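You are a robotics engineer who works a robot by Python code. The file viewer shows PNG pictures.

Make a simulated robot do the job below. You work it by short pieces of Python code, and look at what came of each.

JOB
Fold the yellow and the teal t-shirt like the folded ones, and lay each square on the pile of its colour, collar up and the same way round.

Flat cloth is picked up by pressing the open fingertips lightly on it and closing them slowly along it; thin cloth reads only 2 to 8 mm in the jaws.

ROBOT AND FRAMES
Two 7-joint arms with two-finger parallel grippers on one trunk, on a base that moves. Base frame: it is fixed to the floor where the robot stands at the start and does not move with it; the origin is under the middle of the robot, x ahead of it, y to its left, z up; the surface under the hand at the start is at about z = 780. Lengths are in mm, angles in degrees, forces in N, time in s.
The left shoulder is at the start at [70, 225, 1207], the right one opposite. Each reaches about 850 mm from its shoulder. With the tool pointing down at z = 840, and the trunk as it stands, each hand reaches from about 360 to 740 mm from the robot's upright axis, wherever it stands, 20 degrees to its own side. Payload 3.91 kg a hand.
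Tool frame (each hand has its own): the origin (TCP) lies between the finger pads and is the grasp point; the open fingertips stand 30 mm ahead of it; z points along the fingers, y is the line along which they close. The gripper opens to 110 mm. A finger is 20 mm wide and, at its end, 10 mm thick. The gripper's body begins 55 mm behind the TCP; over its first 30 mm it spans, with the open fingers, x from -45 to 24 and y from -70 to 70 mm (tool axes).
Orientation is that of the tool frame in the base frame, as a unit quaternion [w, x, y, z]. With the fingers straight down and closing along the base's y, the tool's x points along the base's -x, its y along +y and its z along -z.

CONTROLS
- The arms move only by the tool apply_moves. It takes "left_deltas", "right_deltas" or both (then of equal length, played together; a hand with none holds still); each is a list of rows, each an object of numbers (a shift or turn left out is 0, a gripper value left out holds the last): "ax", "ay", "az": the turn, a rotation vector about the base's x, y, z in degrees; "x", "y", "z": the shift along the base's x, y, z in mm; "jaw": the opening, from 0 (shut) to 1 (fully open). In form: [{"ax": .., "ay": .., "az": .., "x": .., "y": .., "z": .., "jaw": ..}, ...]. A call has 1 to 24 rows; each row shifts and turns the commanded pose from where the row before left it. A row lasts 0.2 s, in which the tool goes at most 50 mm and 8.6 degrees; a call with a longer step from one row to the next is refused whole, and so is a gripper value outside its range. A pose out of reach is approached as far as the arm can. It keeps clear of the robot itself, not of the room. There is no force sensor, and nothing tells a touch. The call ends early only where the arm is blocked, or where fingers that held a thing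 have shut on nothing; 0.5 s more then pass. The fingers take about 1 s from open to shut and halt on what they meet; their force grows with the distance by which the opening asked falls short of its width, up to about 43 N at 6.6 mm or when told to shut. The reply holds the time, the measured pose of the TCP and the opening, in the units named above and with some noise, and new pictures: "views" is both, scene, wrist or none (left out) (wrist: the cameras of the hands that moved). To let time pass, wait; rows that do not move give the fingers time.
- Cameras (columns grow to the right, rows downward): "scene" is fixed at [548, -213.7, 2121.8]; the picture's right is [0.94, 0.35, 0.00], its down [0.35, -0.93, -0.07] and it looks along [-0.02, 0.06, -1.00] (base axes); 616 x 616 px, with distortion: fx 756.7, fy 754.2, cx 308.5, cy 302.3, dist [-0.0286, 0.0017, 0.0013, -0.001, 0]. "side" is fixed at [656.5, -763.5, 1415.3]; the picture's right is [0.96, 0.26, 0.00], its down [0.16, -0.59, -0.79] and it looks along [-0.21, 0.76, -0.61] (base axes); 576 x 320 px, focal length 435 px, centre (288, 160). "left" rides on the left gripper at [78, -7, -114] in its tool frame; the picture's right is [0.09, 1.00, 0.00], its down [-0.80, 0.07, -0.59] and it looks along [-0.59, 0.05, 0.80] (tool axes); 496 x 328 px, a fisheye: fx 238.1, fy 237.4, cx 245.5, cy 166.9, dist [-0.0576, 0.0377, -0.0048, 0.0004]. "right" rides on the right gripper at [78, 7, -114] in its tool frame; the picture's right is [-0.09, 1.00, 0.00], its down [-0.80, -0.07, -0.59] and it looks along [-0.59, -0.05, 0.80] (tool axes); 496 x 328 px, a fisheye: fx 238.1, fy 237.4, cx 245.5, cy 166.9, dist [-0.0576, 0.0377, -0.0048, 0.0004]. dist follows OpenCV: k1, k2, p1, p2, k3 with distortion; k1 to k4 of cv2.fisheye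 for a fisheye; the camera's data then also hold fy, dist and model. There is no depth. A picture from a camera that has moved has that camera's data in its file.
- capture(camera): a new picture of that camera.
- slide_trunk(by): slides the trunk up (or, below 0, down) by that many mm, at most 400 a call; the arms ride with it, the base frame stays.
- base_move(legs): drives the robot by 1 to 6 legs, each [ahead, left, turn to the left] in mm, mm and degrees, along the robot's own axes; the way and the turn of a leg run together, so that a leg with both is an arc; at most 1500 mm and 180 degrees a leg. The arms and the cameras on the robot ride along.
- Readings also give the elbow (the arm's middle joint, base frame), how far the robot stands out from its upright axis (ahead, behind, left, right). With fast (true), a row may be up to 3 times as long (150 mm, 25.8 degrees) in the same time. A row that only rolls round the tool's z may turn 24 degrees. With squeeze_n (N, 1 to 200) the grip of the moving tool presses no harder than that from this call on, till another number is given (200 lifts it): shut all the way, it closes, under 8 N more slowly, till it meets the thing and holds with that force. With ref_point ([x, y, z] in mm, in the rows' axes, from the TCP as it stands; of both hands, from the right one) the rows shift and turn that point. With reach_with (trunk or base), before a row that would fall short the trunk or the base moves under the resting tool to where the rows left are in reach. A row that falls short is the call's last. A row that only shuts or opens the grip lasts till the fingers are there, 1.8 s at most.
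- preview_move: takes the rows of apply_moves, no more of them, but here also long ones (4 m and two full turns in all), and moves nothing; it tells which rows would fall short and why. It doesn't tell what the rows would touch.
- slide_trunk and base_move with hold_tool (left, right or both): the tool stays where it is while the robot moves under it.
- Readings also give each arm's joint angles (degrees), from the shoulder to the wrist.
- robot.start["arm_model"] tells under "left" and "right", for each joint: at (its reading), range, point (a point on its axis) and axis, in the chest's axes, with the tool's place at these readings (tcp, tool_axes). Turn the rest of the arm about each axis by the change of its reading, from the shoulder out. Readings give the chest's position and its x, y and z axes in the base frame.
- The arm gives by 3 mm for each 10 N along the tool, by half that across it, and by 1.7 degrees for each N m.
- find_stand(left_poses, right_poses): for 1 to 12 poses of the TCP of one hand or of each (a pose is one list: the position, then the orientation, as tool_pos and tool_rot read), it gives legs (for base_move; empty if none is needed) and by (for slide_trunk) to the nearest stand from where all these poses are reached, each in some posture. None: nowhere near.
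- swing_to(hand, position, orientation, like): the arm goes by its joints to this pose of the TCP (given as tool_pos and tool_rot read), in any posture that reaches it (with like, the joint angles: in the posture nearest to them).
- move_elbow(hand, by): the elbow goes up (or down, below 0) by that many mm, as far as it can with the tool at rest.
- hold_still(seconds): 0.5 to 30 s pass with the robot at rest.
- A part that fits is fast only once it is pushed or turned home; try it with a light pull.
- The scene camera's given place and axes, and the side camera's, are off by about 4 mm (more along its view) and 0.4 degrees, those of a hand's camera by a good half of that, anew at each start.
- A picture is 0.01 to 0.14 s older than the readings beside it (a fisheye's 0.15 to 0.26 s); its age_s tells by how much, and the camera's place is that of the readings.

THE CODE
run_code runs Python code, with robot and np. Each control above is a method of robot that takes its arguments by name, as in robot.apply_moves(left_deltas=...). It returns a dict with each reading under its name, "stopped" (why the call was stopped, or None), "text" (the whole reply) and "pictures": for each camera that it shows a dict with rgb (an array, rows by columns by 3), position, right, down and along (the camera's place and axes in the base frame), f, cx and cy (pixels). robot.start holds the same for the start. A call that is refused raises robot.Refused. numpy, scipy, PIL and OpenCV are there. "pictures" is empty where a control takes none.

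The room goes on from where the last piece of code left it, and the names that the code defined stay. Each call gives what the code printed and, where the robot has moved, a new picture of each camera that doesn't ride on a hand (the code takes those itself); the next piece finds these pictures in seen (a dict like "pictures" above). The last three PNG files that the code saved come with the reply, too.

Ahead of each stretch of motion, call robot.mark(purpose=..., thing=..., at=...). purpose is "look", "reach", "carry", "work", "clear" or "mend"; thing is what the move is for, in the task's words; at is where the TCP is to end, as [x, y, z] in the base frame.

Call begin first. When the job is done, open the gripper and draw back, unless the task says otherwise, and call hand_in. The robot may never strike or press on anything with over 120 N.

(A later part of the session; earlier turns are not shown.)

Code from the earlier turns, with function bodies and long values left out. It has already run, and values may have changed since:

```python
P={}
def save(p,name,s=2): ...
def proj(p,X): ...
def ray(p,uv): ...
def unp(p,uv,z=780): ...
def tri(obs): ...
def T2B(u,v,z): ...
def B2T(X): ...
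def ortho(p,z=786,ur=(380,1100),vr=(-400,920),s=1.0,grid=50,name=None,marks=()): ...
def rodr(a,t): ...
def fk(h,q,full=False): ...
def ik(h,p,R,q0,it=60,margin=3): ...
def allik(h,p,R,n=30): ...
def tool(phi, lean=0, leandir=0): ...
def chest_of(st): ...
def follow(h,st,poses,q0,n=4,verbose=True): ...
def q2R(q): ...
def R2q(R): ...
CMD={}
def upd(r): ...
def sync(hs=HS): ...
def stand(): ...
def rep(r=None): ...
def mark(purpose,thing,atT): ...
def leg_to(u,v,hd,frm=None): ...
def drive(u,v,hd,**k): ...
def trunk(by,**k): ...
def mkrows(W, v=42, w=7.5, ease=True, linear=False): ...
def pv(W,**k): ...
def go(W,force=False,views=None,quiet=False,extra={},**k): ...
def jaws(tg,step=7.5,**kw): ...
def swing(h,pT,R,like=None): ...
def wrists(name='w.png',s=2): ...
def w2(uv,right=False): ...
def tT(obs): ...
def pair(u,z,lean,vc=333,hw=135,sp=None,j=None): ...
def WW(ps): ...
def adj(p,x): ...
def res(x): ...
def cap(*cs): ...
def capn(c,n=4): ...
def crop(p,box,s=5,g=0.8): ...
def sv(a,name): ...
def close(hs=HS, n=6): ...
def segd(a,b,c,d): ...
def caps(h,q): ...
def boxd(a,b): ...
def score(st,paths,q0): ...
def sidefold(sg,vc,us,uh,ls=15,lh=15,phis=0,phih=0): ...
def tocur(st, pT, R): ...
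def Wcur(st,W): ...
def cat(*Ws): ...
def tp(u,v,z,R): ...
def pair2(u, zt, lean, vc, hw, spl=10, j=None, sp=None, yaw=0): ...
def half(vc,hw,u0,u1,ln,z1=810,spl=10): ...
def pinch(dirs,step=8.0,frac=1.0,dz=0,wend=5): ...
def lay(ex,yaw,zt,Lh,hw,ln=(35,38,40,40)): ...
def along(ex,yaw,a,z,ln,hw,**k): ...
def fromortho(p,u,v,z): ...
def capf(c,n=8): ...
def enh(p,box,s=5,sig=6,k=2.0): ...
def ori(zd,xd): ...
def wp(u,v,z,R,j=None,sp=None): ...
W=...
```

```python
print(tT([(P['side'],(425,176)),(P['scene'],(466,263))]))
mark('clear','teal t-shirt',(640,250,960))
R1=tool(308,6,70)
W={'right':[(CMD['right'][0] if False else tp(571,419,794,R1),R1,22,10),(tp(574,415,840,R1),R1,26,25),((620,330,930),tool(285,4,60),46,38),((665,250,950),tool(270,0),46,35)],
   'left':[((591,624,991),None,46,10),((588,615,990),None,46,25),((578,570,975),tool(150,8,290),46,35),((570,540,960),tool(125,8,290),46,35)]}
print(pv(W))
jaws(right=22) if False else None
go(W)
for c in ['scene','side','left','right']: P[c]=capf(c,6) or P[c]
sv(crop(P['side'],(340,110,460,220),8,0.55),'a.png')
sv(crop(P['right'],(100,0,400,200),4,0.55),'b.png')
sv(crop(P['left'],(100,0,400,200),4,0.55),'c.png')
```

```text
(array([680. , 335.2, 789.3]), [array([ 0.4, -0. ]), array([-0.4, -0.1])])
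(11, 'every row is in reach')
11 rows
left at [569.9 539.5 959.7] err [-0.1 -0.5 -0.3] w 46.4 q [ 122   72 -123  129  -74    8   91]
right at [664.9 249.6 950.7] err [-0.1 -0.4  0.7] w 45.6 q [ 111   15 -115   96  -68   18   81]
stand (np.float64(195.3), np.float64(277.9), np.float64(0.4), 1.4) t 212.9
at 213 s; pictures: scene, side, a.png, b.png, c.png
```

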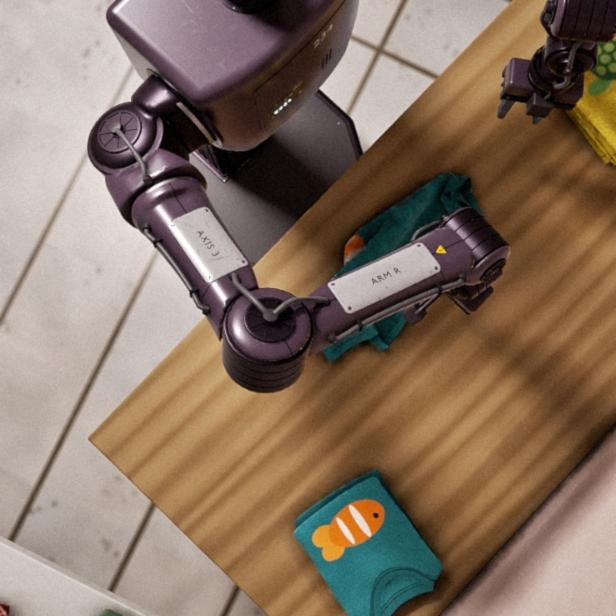

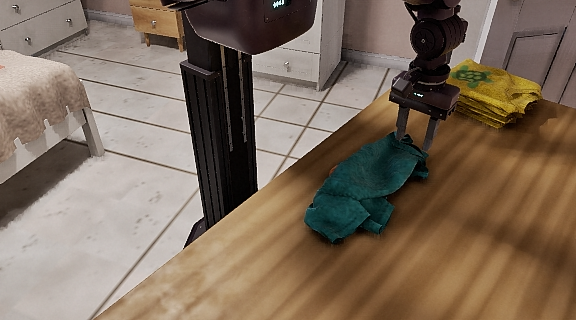

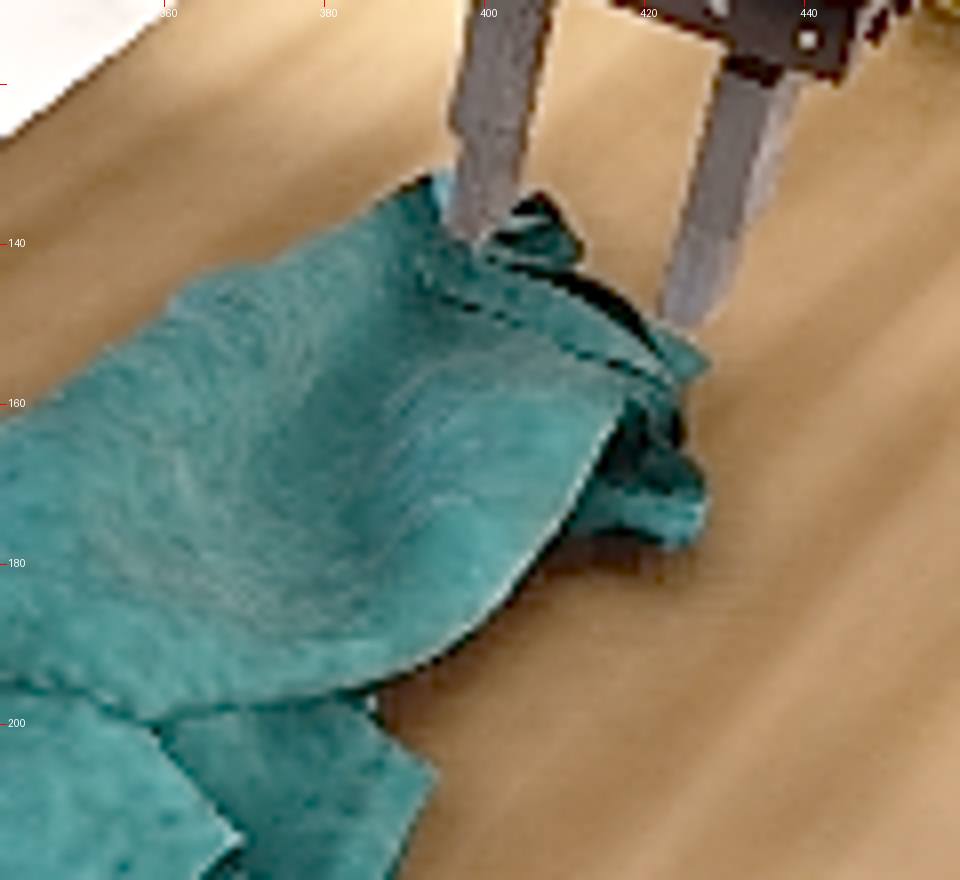

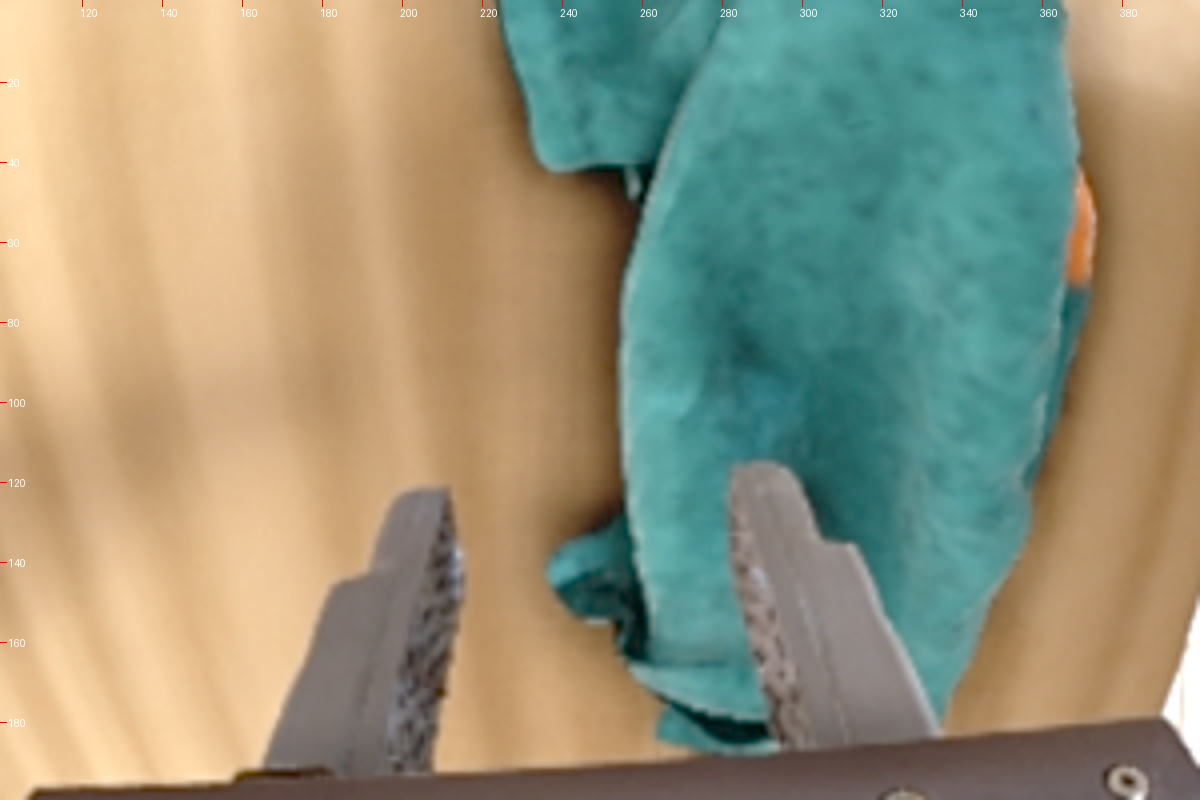

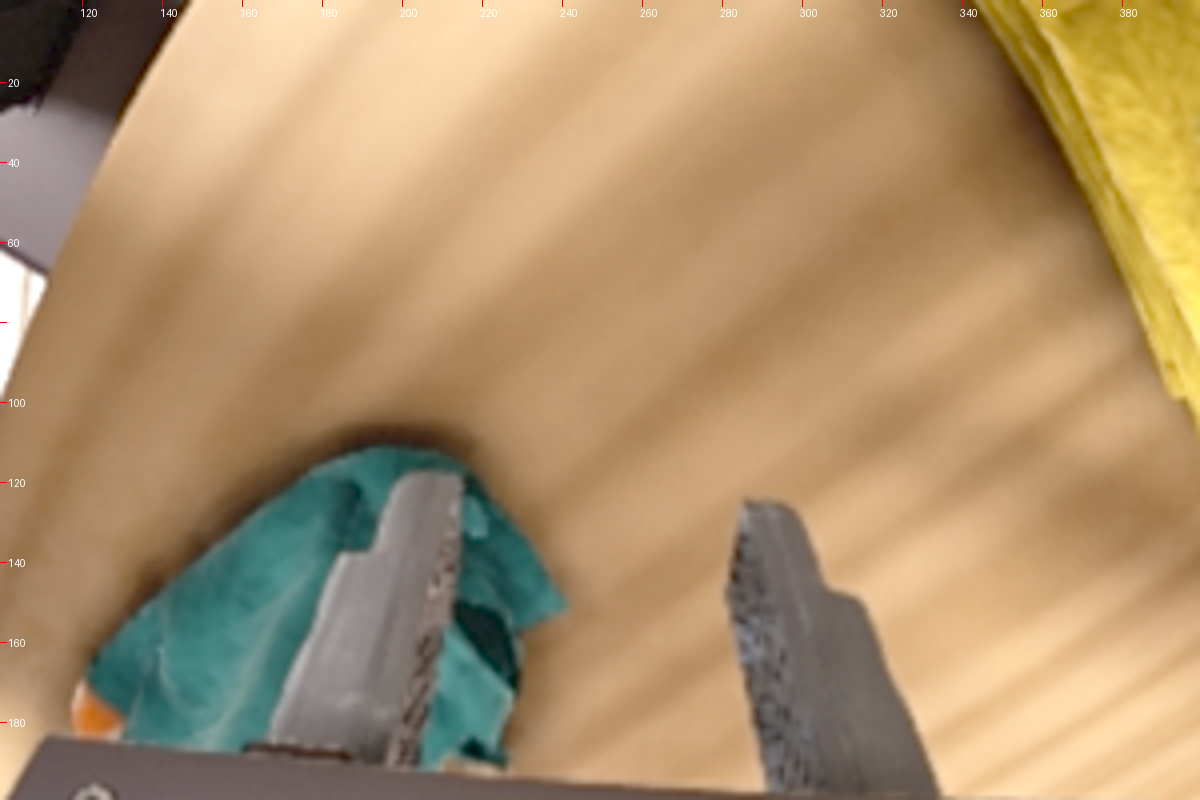

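```python
sv(crop(P['scene'],(410,160,500,230),12,0.55),'a.png')
sv(crop(P['right'],(225,120,310,195),12,0.5),'b.png')
sv(crop(P['left'],(160,100,250,195),11,0.5),'c.png')
for n,o in {'tipB':[(P['side'],(426,175)),(P['right'],(238,143))],'tip2':[(P['side'],(428,155)),(P['left'],(241,151))],'stripend':[(P['side'],(424,160)),(P['right'],(256,165))],
  'armpit':[(P['side'],(358,199)),(P['scene'],(368,311))]}.items(): print(n,tT(o))
for n,px in {'armpit':(358,199),'cuff1a':(370,215),'cuff1b':(333,243),'sh':(305,215),'cuff2a':(394,206),'cuff2b':(380,234)}.items(): print(n,B2T(unp(P['side'],px,795)).round())
```

```text
tipB (array([682.1, 331.1, 796.1]), [array([ 0.1, -0. ]), array([ 0.1, -0. ])])
tip2 (array([650. , 419.6, 784.1]), [array([ 0.1, -0. ]), array([-0.1, -0. ])])
stripend (array([661.2, 358.2, 811.5]), [array([-0.2,  0. ]), array([-0.3,  0.3])])
armpit (array([612.5, 150.6, 815.3]), [array([-0.3, -0.1]), array([0.4, 0.1])])
armpit [603. 171. 795.]
cuff1a [646. 146. 795.]
cuff1b [629.  38. 795.]
sh [544.  65. 795.]
cuff2a [672. 199. 795.]
cuff2b [687. 113. 795.]
at 213 s; pictures: a.png, b.png, c.png
```

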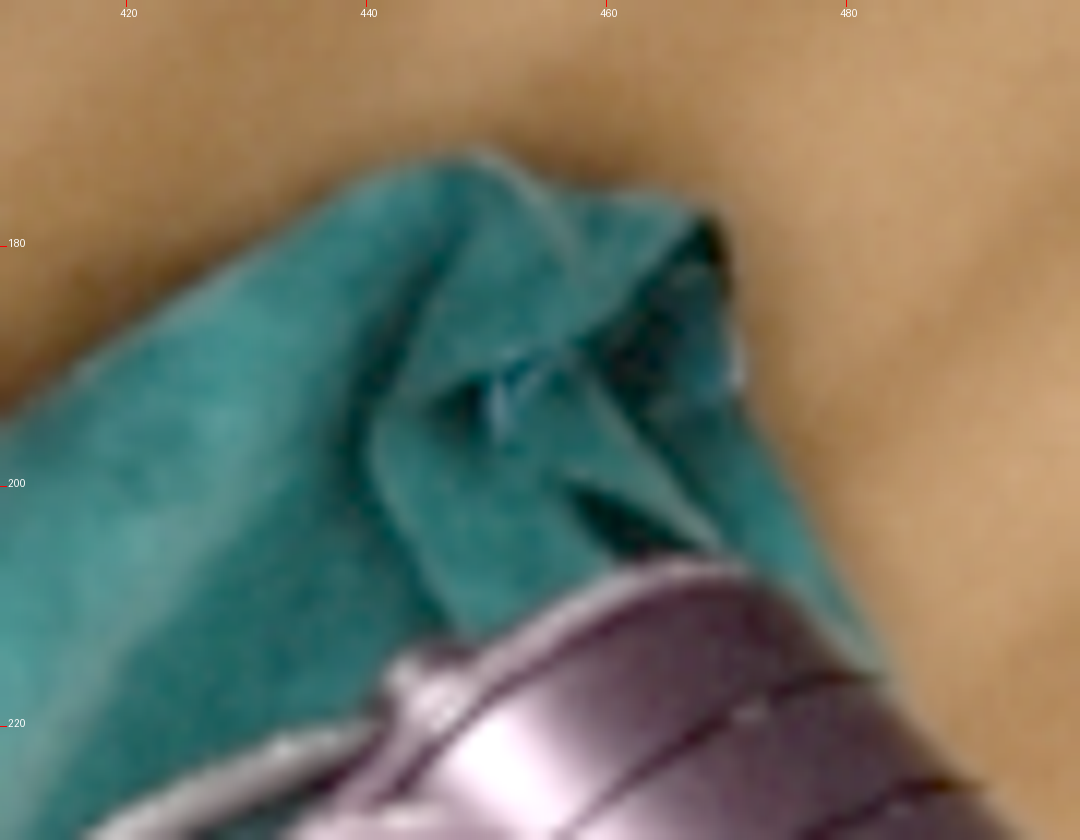

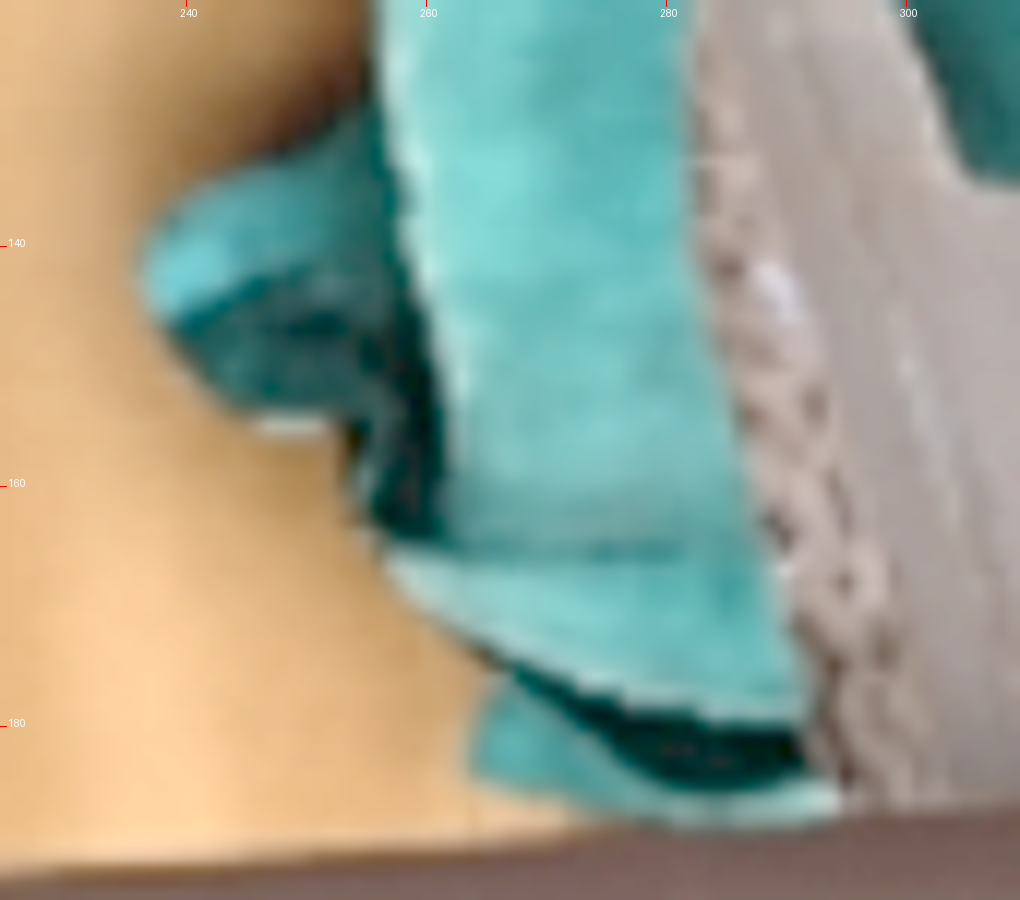

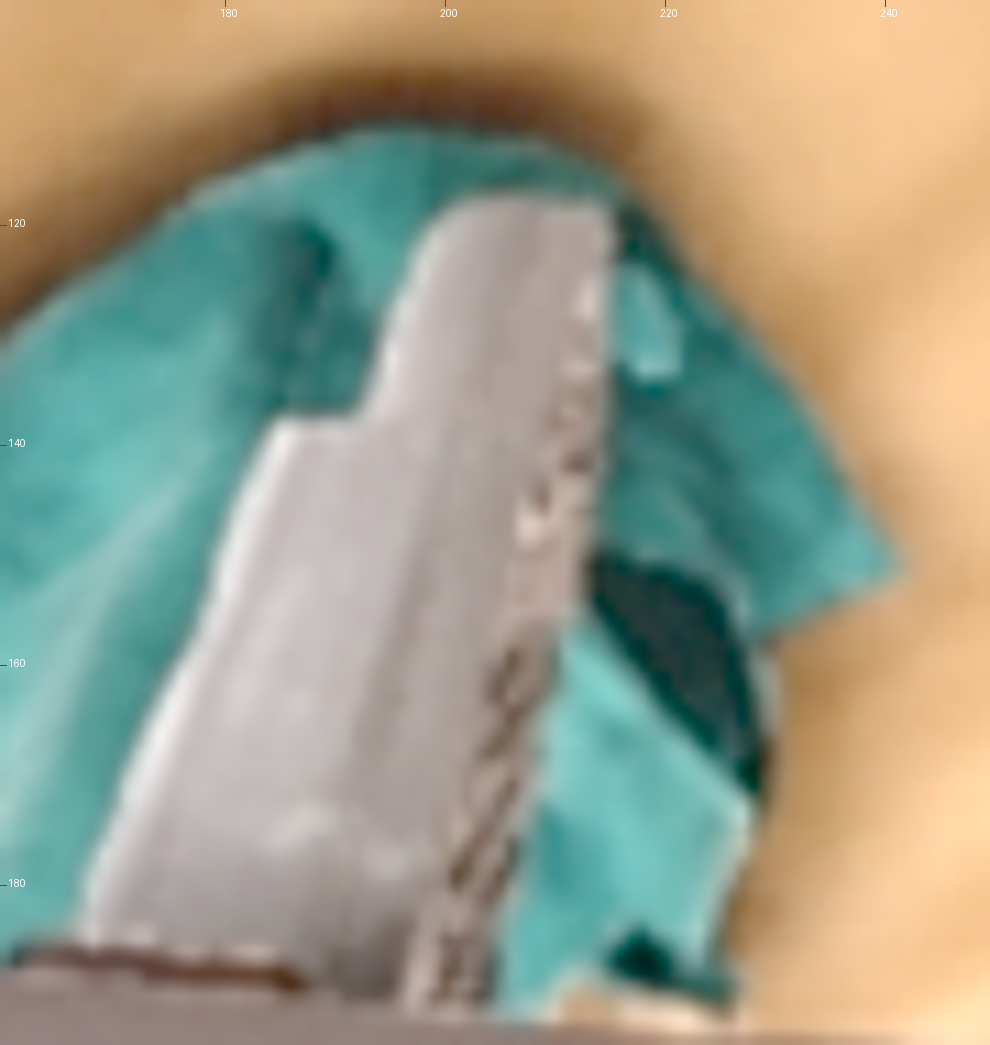

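```python
for n,o in {'root':[(P['side'],(412,175)),(P['right'],(255,129))],'edge':[(P['side'],(424,166)),(P['right'],(248,155.5))],'tip':[(P['side'],(427.5,172)),(P['right'],(238.5,146.5))],
  'tiplow':[(P['side'],(425,178)),(P['right'],(237,141))],'topedge':[(P['side'],(411,171)),(P['right'],(258,140))],'topedge2':[(P['side'],(417,161)),(P['right'],(262,160))]}.items(): print(n,tT(o))
sv(ortho(P['right'],795,(600,720),(280,420),7,20) if False else crop(P['right'],(225,120,310,195),6,0.5),'a.png')
for ph in (180,0):
    R=tool(ph,8,0 if ph==0 else 0)
    W={'left':[((610,450,950),tool((125+ph)/2,6,320),36,38),(tp(674,338,860,tool(ph,0)),tool(ph,0),36,35)],
       'right':[((690,160,970),tool(290,0),46,35),((720,90,970),tool(315,0),46,35)]}
    print(ph,pv(W))
    r=follow('left',(195,278,0.4,1.4),[(np.array([674,338,890.]),tool(ph,0)),(np.array([674,338,811.]),tool(ph,0)),(np.array([600,380,900.]),tool(ph,10,300)),(np.array([490,490,930.]),tool(ph,25,290))],np.array([122,72,-123,129,-74,8,91.+(ph-125)]))
```

```text
root (array([658. , 312. , 796.2]), [array([ 0.3, -0.1]), array([ 0.3, -0.2])])
edge (array([669.7, 343.8, 807.8]), [array([ 0.3, -0.1]), array([ 0.3, -0.3])])
tip (array([682.2, 332.9, 803.2]), [array([-0.4,  0.1]), array([-0.5,  0.5])])
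tiplow (array([682.7, 331.7, 787.7]), [array([ 0.7, -0.2]), array([ 0.8, -0.8])])
topedge (array([652.5, 326.1, 796.6]), [array([ 1.8, -0.3]), array([ 2.3, -1.9])])
topedge2 (array([650.9, 350.7, 809. ]), [array([ 0.9, -0.2]), array([ 1.1, -1. ])])
180 (9, 'every row is in reach')
left [674. 338. 890.] [ 104.   16. -120.   92.  -64.   13.  166.] 0.0 elbow [ 549.  570. 1271.]
left [674. 338. 811.] [  95.   12. -124.   86.  -57.    7.  164.] 0.0 elbow [ 558.  554. 1225.]
left [600. 380. 900.] [ 106.   37. -119.  119.  -58.   -1.  169.] 0.2 elbow [ 503.  673. 1270.]
left [490. 490. 930.] [ 133.   93. -144.  141.  -63.    3.  136.] 14.7 elbow [ 268.  804. 1193.]
0 (18, 'every row is in reach')
left [674. 338. 890.] [ 104.   16. -119.   92.  -64.   13.  -14.] 0.0 elbow [ 549.  570. 1271.]
left [674. 338. 811.] [  95.   12. -124.   86.  -57.    7.  -16.] 0.0 elbow [ 558.  554. 1225.]
left [600. 380. 900.] [ 107.   37. -120.  120.  -57.   -0.  -11.] 0.0 elbow [ 503.  671. 1275.]
left [490. 490. 930.] [ 133.   93. -144.  141.  -63.    3.  -44.] 14.8 elbow [ 268.  804. 1193.]
at 213 s; pictures: scene, side, a.png
```

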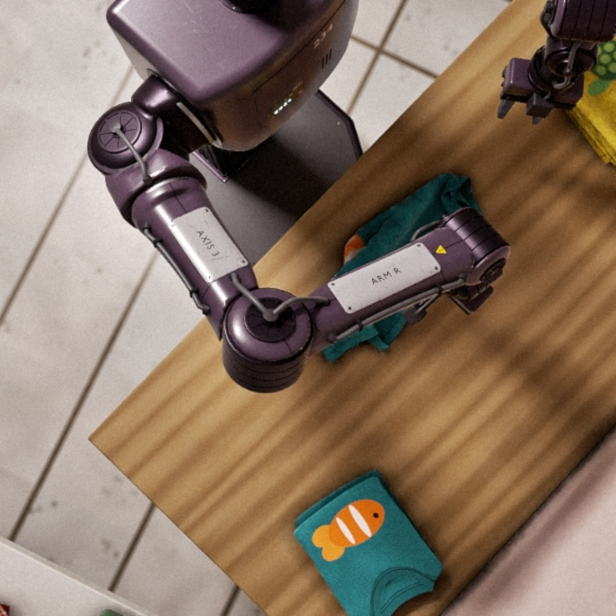

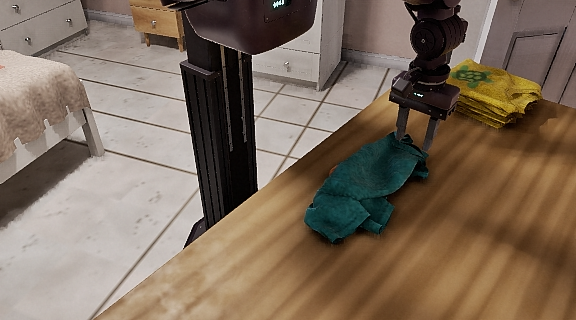

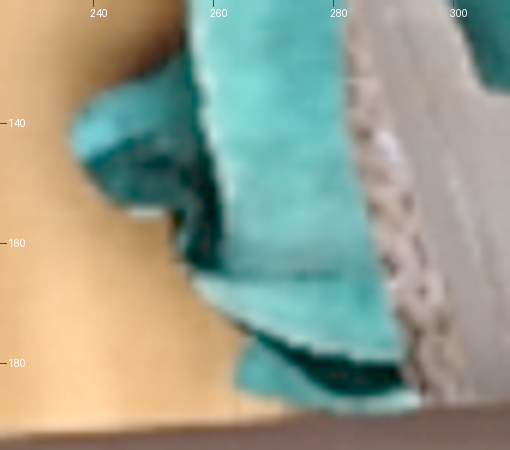

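```python
Ra=tool(20,0)
W={'left':[((615,450,945),tool(75,5,320),38,38),(tp(673,330,855,Ra),Ra,38,35)],
   'right':[((690,140,970),tool(285,0),46,38),((715,70,970),tool(300,0),46,35)]}
print(pv(W))
mark('reach','hem corner of the teal t-shirt',(673,330,812))
go(W)
for c in ['scene','side','left','right']: P[c]=capf(c,6) or P[c]
sv(crop(P['left'],(100,0,420,200),4,0.55),'a.png')
sv(crop(P['side'],(340,110,460,220),8,0.55),'b.png')
```

```text
(16, 'every row is in reach')
16 rows
left at [672.8 329.6 885.5] err [-0.2 -0.4  0.5] w 38.2 q [ 108   12 -125   94  -58   15   11]
right at [715.6  69.7 970.2] err [ 0.6 -0.3  0.2] w 45.6 q [ 119   35 -127   95  -68   22   26]
stand (np.float64(195.3), np.float64(277.9), np.float64(0.4), 1.9) t 217.2
at 217 s; pictures: scene, side, a.png, b.png
```

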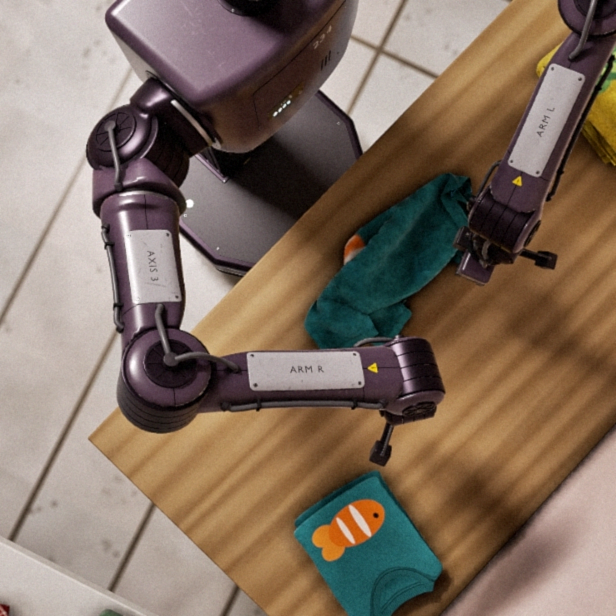

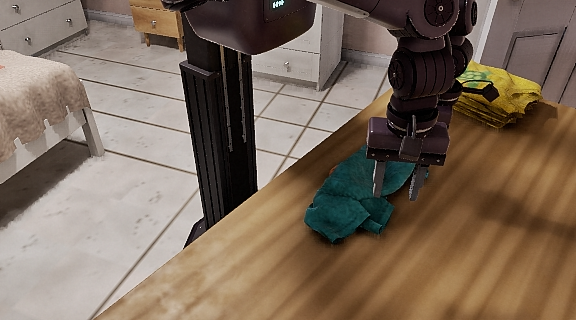

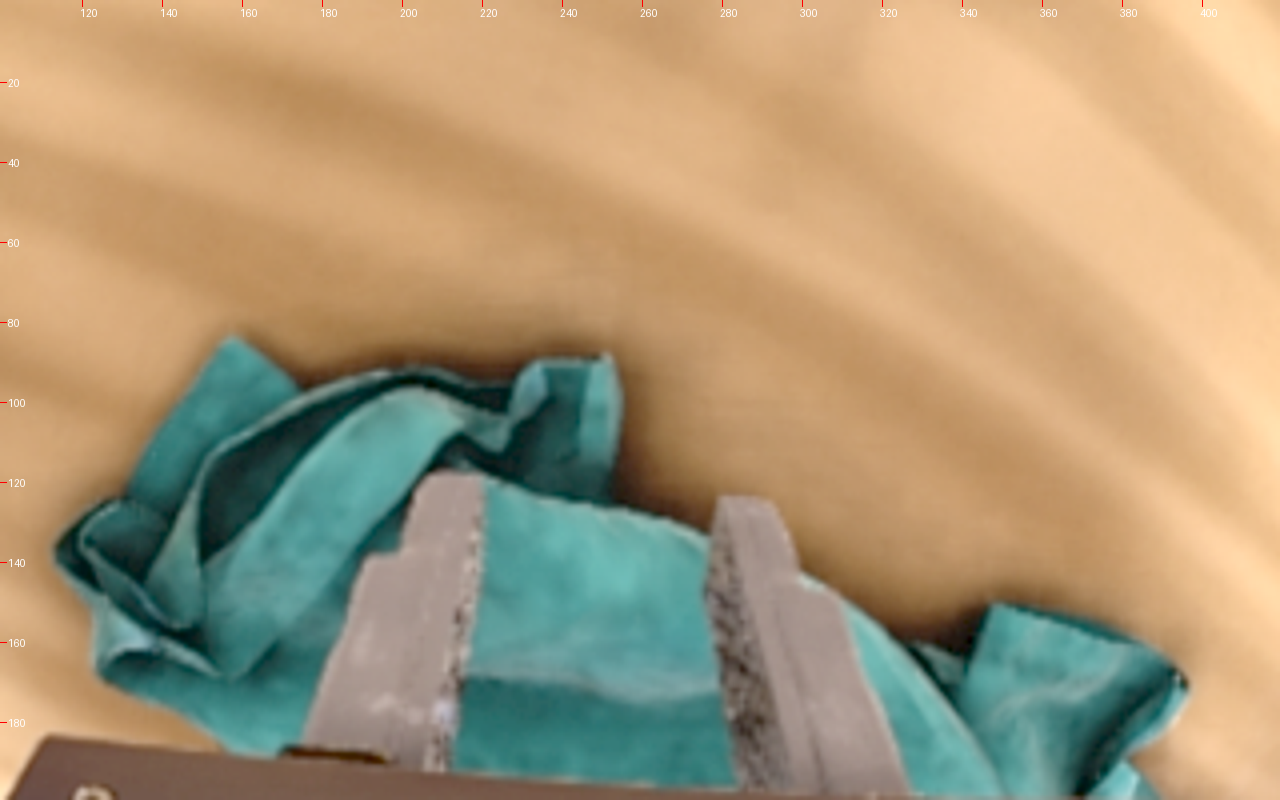

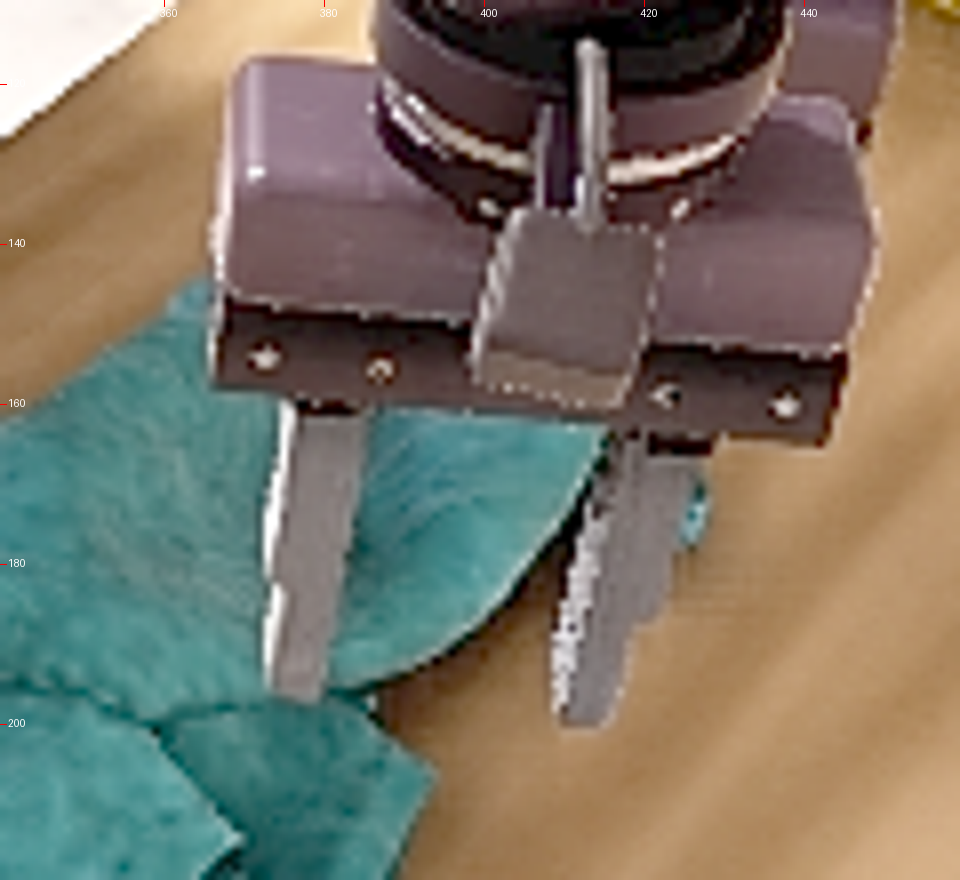

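```python
from PIL import Image, ImageDraw
def feet(p,box,s,u,v,z,phi,w,name,g=0.55,more=[]):
    a=crop(p,box,s,g); im=Image.fromarray(a) if isinstance(a,np.ndarray) else a
    d=ImageDraw.Draw(im)
    for (u,v,z,phi,w) in [(u,v,z,phi,w)]+more:
        ex=np.array([np.cos(np.radians(phi)),np.sin(np.radians(phi))]); ey=np.array([-ex[1],ex[0]])
        for sg in (1,-1):
            pts=[np.array([u,v])+ex*a_+ey*sg*b_ for a_,b_ in [(-10,w/2),(10,w/2),(10,w/2+10),(-10,w/2+10),(-10,w/2)]]
            q=[proj(p,T2B(x,y,z)) for x,y in pts]
            d.line([((np.ravel(x)[0]-box[0]+.5)*s,(np.ravel(x)[1]-box[1]+.5)*s) for x in q],fill=(255,0,0),width=2)
    im.save(name)
feet(P['left'],(130,60,300,170),7,673,330,785,20,38,'a.png')
for n,px,z in [('A1',(251,88),790),('A1',(251,88),803),('A2',(234,89),790),('A2',(234,89),805),('Aroot',(252,124),790),('B',(157.5,84),783),('Bs',(174,96),783),('Bh',(132,123),783)]: print(n,z,B2T(unp(P['left'],px,z)).round(1))
PLA=P['left']
```

```text
A1 790 [686.7 331.  790. ]
A1 803 [690.2 333.  803. ]
A2 790 [679.3 344.6 790. ]
A2 805 [683.9 345.9 805. ]
Aroot 790 [653.5 313.9 790. ]
B 783 [653.8 415.9 783. ]
Bs 783 [647.7 395.6 783. ]
Bh 783 [600.4 432.7 783. ]
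at 217 s; pictures: a.png
```

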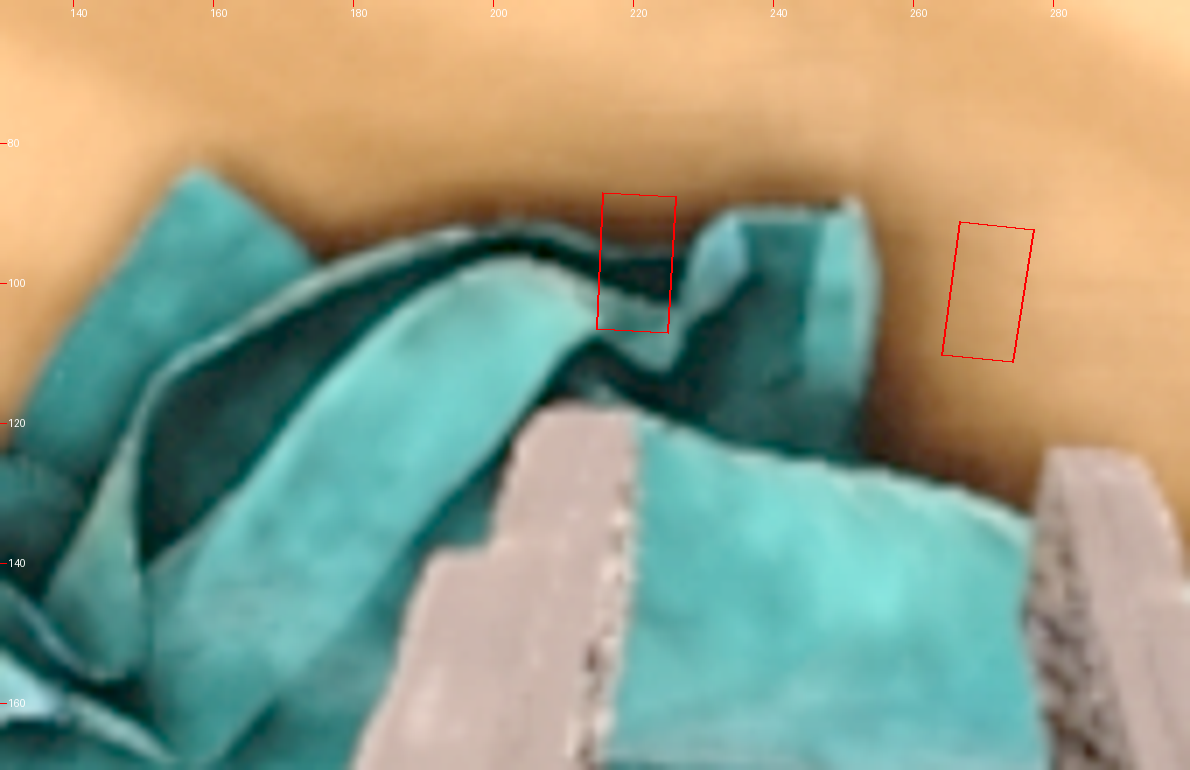

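```python
Ra=tool(26,0)
c=B2T(unp(P['left'],(241,101),790))[:2]; d=np.array([np.cos(np.radians(296)),np.sin(np.radians(296))])
g=c+d*17.5; print(c,g)
feet(P['left'],(130,60,300,170),7,g[0],g[1],788,26,26,'a.png')
W={'left':[(tp(g[0],g[1],820,Ra),Ra,26,22),(tp(g[0],g[1],782,Ra),Ra,26,14)]}
mark('reach','hem corner of the teal t-shirt',(g[0],g[1],812))
go(W)
for c_ in ['side','left']: P[c_]=capf(c_,5) or P[c_]
sv(crop(P['left'],(130,30,370,200),5,0.5),'b.png')
sv(crop(P['side'],(380,140,460,210),10,0.55),'c.png')
```

```text
[671.01688032 333.74901468] [678.68837539 318.02011887]
6 rows
left at [678.8 317.3 812.9] err [ 0.1 -0.8  0.9] w 26.5 q [  99    7 -128   85  -54   12   15]
right at [715.7  69.4 970.3] err [ 0.7 -0.6  0.3] w 45.6 q [ 119   35 -127   95  -69   22   26]
stand (np.float64(195.3), np.float64(277.9), np.float64(0.4), 0.7) t 218.7
at 219 s; pictures: scene, side, a.png, b.png, c.png
```

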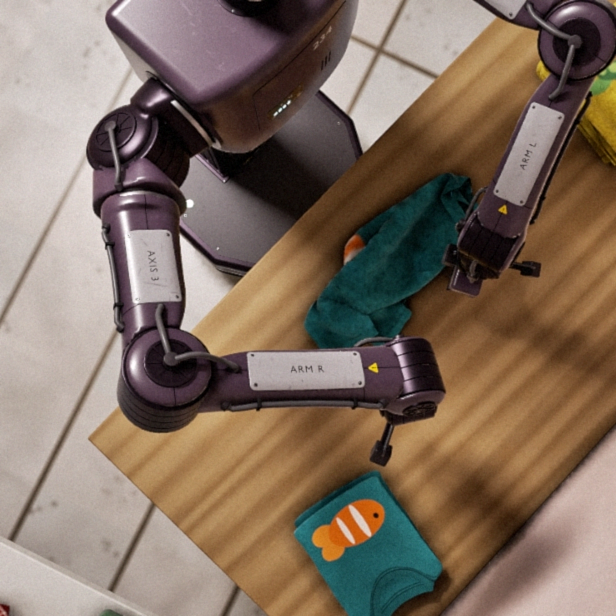

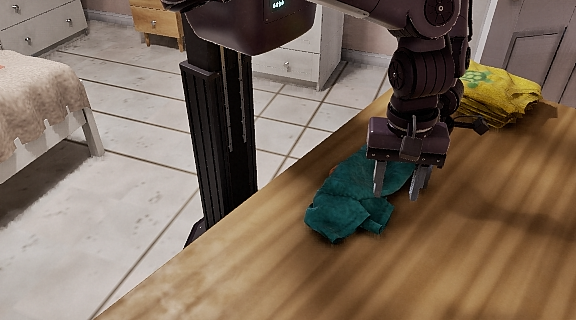

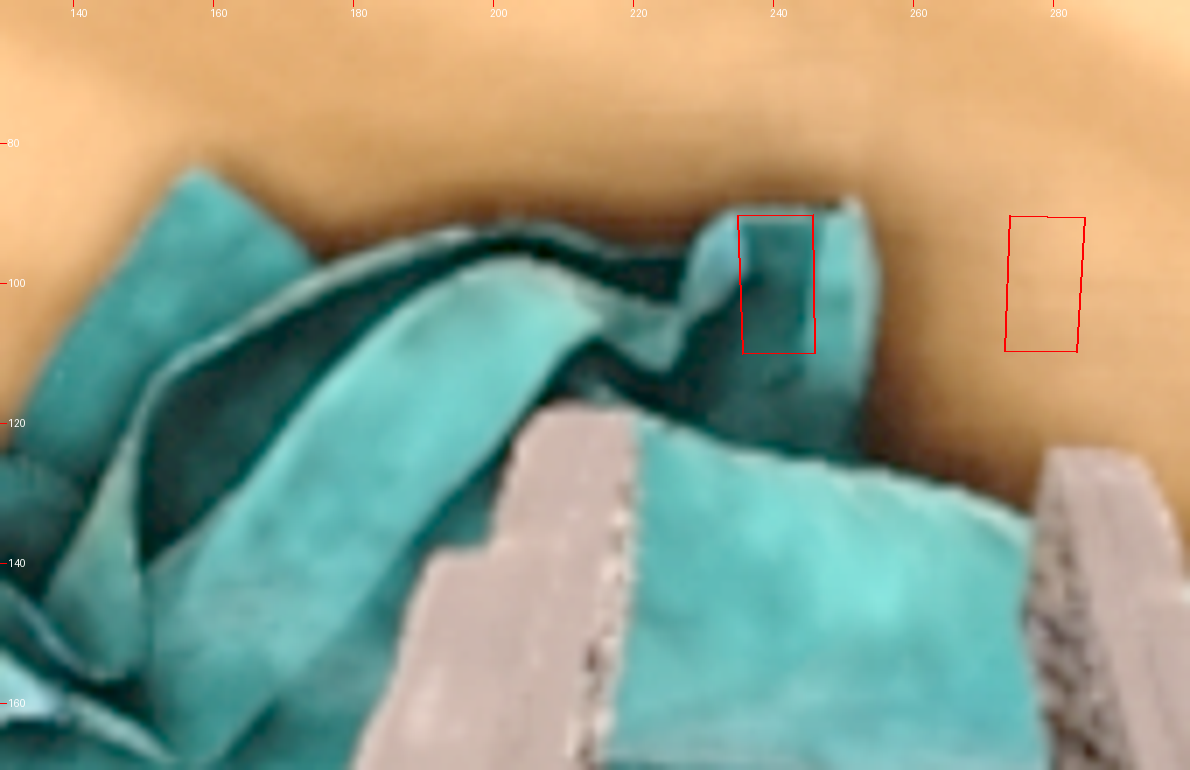

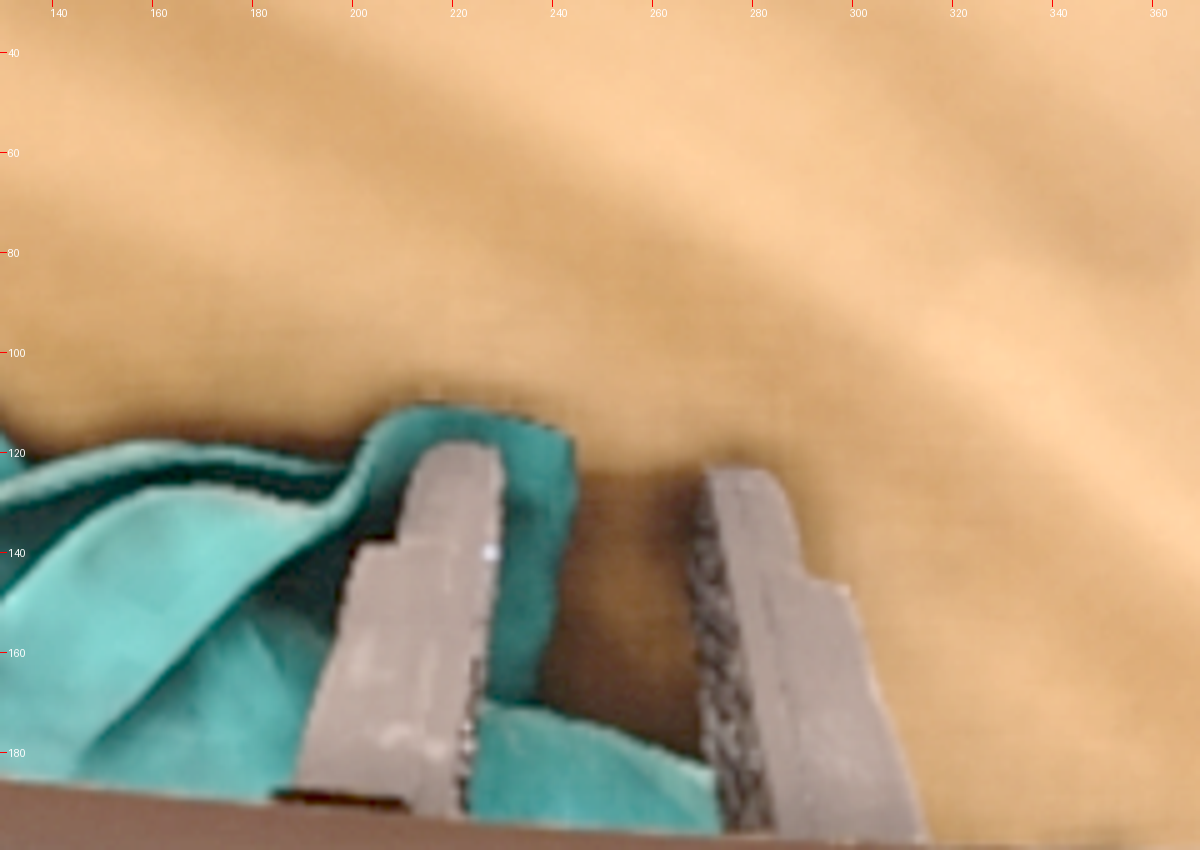

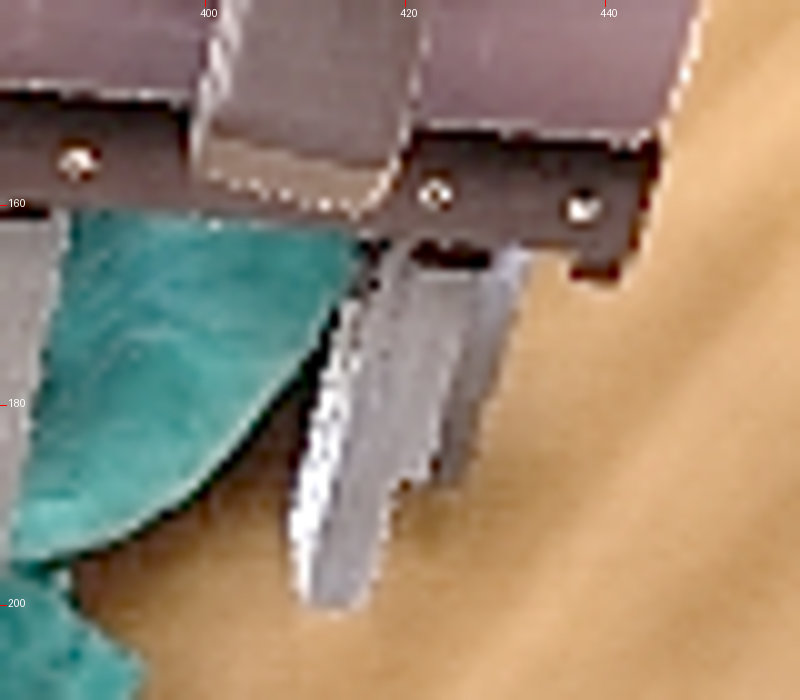

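```python
pinch({'left':(np.cos(np.radians(116)),np.sin(np.radians(116)))})
R1=tool(20,6,300); R2=tool(15,12,290)
W={'left':[wp(668,335,825,Ra,0,20),wp(610,385,885,R1,0,32),wp(520,510,915,R2,0,32)],
   'right':[((715,72,970),tool(300,0),46,10),((715,110,960),tool(310,0),46,25),((705,240,930),tool(335,0),46,32)]}
print(pv(W))
rep()
cap('left'); sv(crop(P['left'],(130,30,370,200),4,0.5),'a.png')
```

```text
left at [674.  326.7 813.2] err [-0.1 -0.7  1.2] w 0.0 q [  99    9 -129   87  -53   10   14]
right at [715.6  69.3 970.1] err [ 0.6 -0.7  0.1] w 45.6 q [ 119   35 -127   95  -69   22   26]
stand (np.float64(195.3), np.float64(277.9), np.float64(0.4), 0.6) t 220.1
(15, 'every row is in reach')
left at [674.  326.7 813.2] err [-0.1 -0.7  1.2] w 0.0 q [  99    9 -129   87  -53   10   14]
right at [715.6  69.3 970.1] err [ 0.6 -0.7  0.1] w 45.6 q [ 119   35 -127   95  -69   22   26]
stand (np.float64(195.3), np.float64(277.9), np.float64(0.4), 0.6) t 220.1
at 220 s; pictures: scene, side, a.png
```

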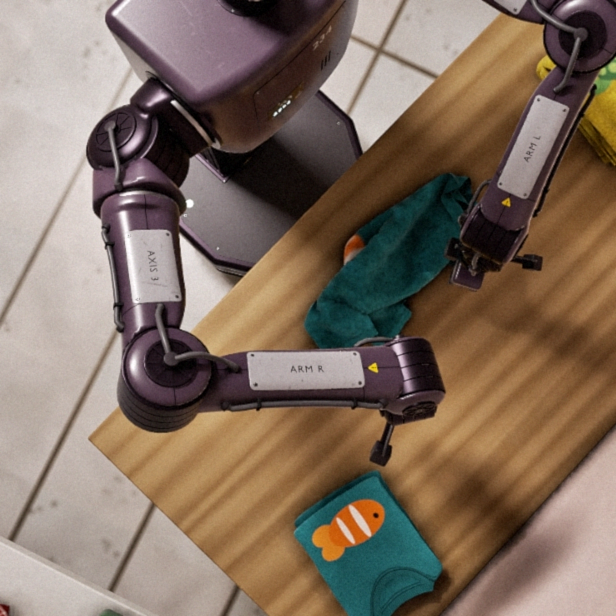

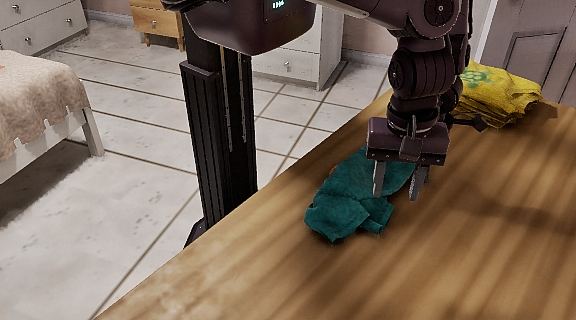

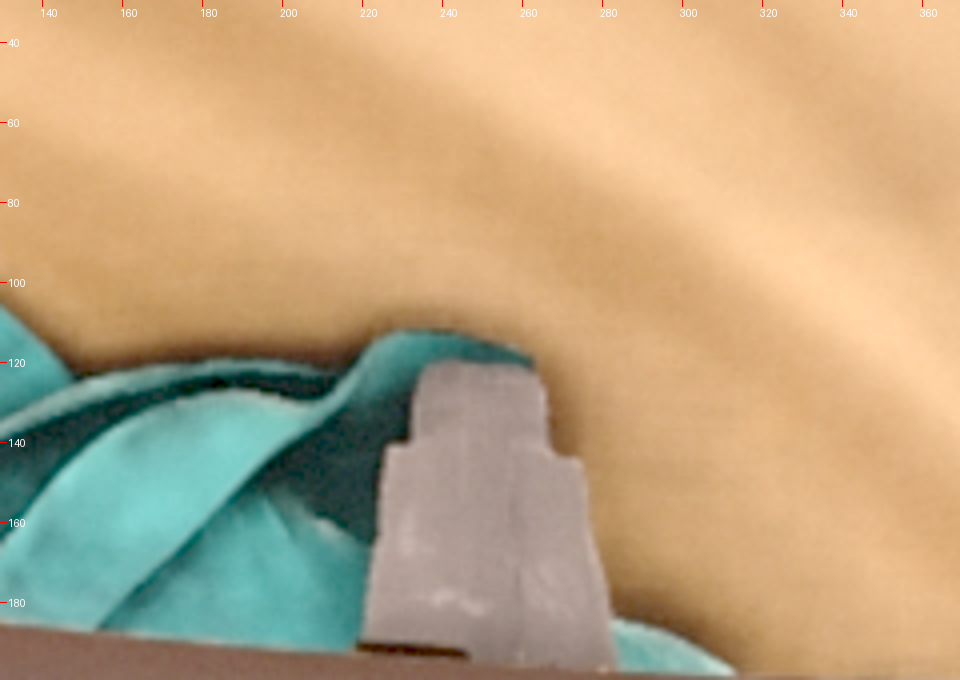

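```python
mark('mend','hem corner of the teal t-shirt',(672,332,812))
W={'left':[(tp(674,327,795,Ra),Ra,0,14),(tp(672,333,818,Ra),Ra,34,12)]}
go(W)
P['left']=capf('left',5) or P['left']
feet(P['left'],(150,60,330,190),6,672,333,783,26,34,'a.png')
for n,px,z in []: print(n,z,B2T(unp(P['left'],px,z)).round(1))
```

```text
4 rows
left at [672.4 332.4 848.2] err [ 0.4 -0.6  0.2] w 33.9 q [ 104   12 -126   91  -56   12   15]
right at [715.7  69.4 970.2] err [ 0.7 -0.6  0.2] w 45.6 q [ 119   35 -127   95  -69   22   26]
stand (np.float64(195.3), np.float64(277.9), np.float64(0.4), 0.6) t 221.3
at 221 s; pictures: scene, side, a.png
```

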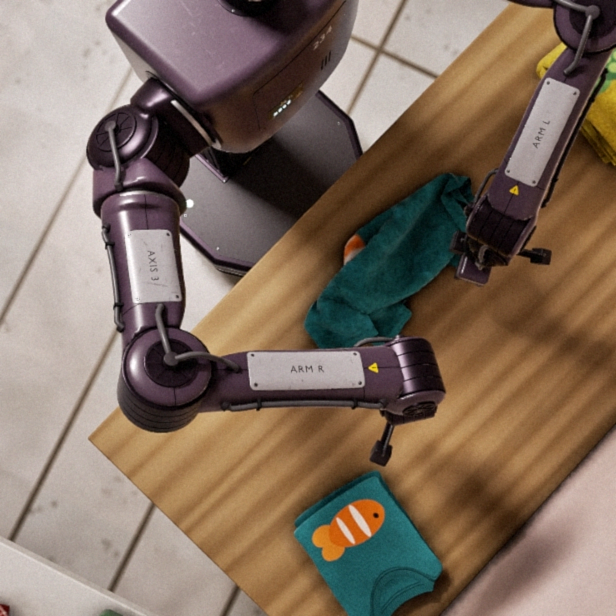

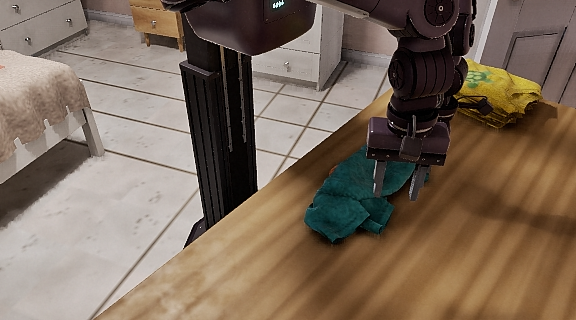

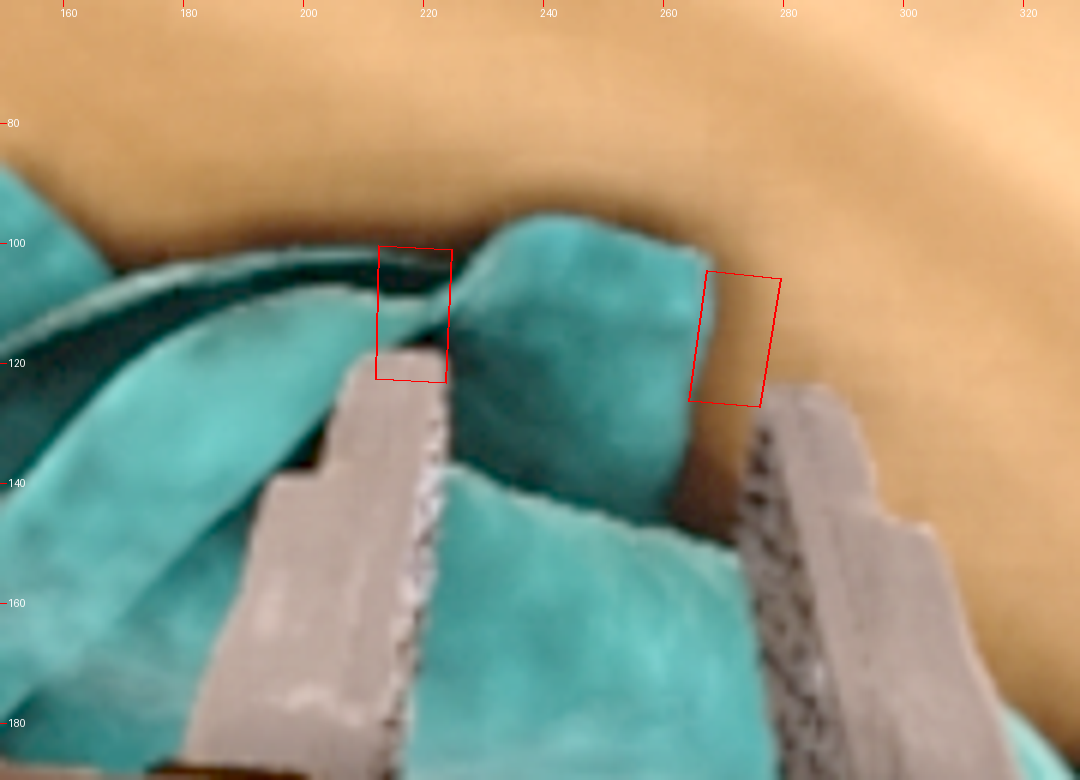

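```python
Rt=tool(26,3.5,116)
W={'left':[(tp(673.2,330.6,795,Rt),Rt,36,16),(tp(673.2,330.6,779.8,Rt),Rt,36,9)]}
go(W)
P['left']=capf('left',4) or P['left']
sv(crop(P['left'],(130,60,370,200),5,0.5),'a.png')
```

```text
5 rows
left at [673.8 328.4 811.7] err [-0.2 -0.6  2. ] w 37.1 q [  97    8 -126   84  -59   11   12]
right at [715.1  69.6 970. ] err [ 0.1 -0.4  0. ] w 45.6 q [ 119   35 -127   95  -68   22   26]
stand (np.float64(195.3), np.float64(277.9), np.float64(0.4), 3.0) t 223.0
at 223 s; pictures: scene, side, a.png
```

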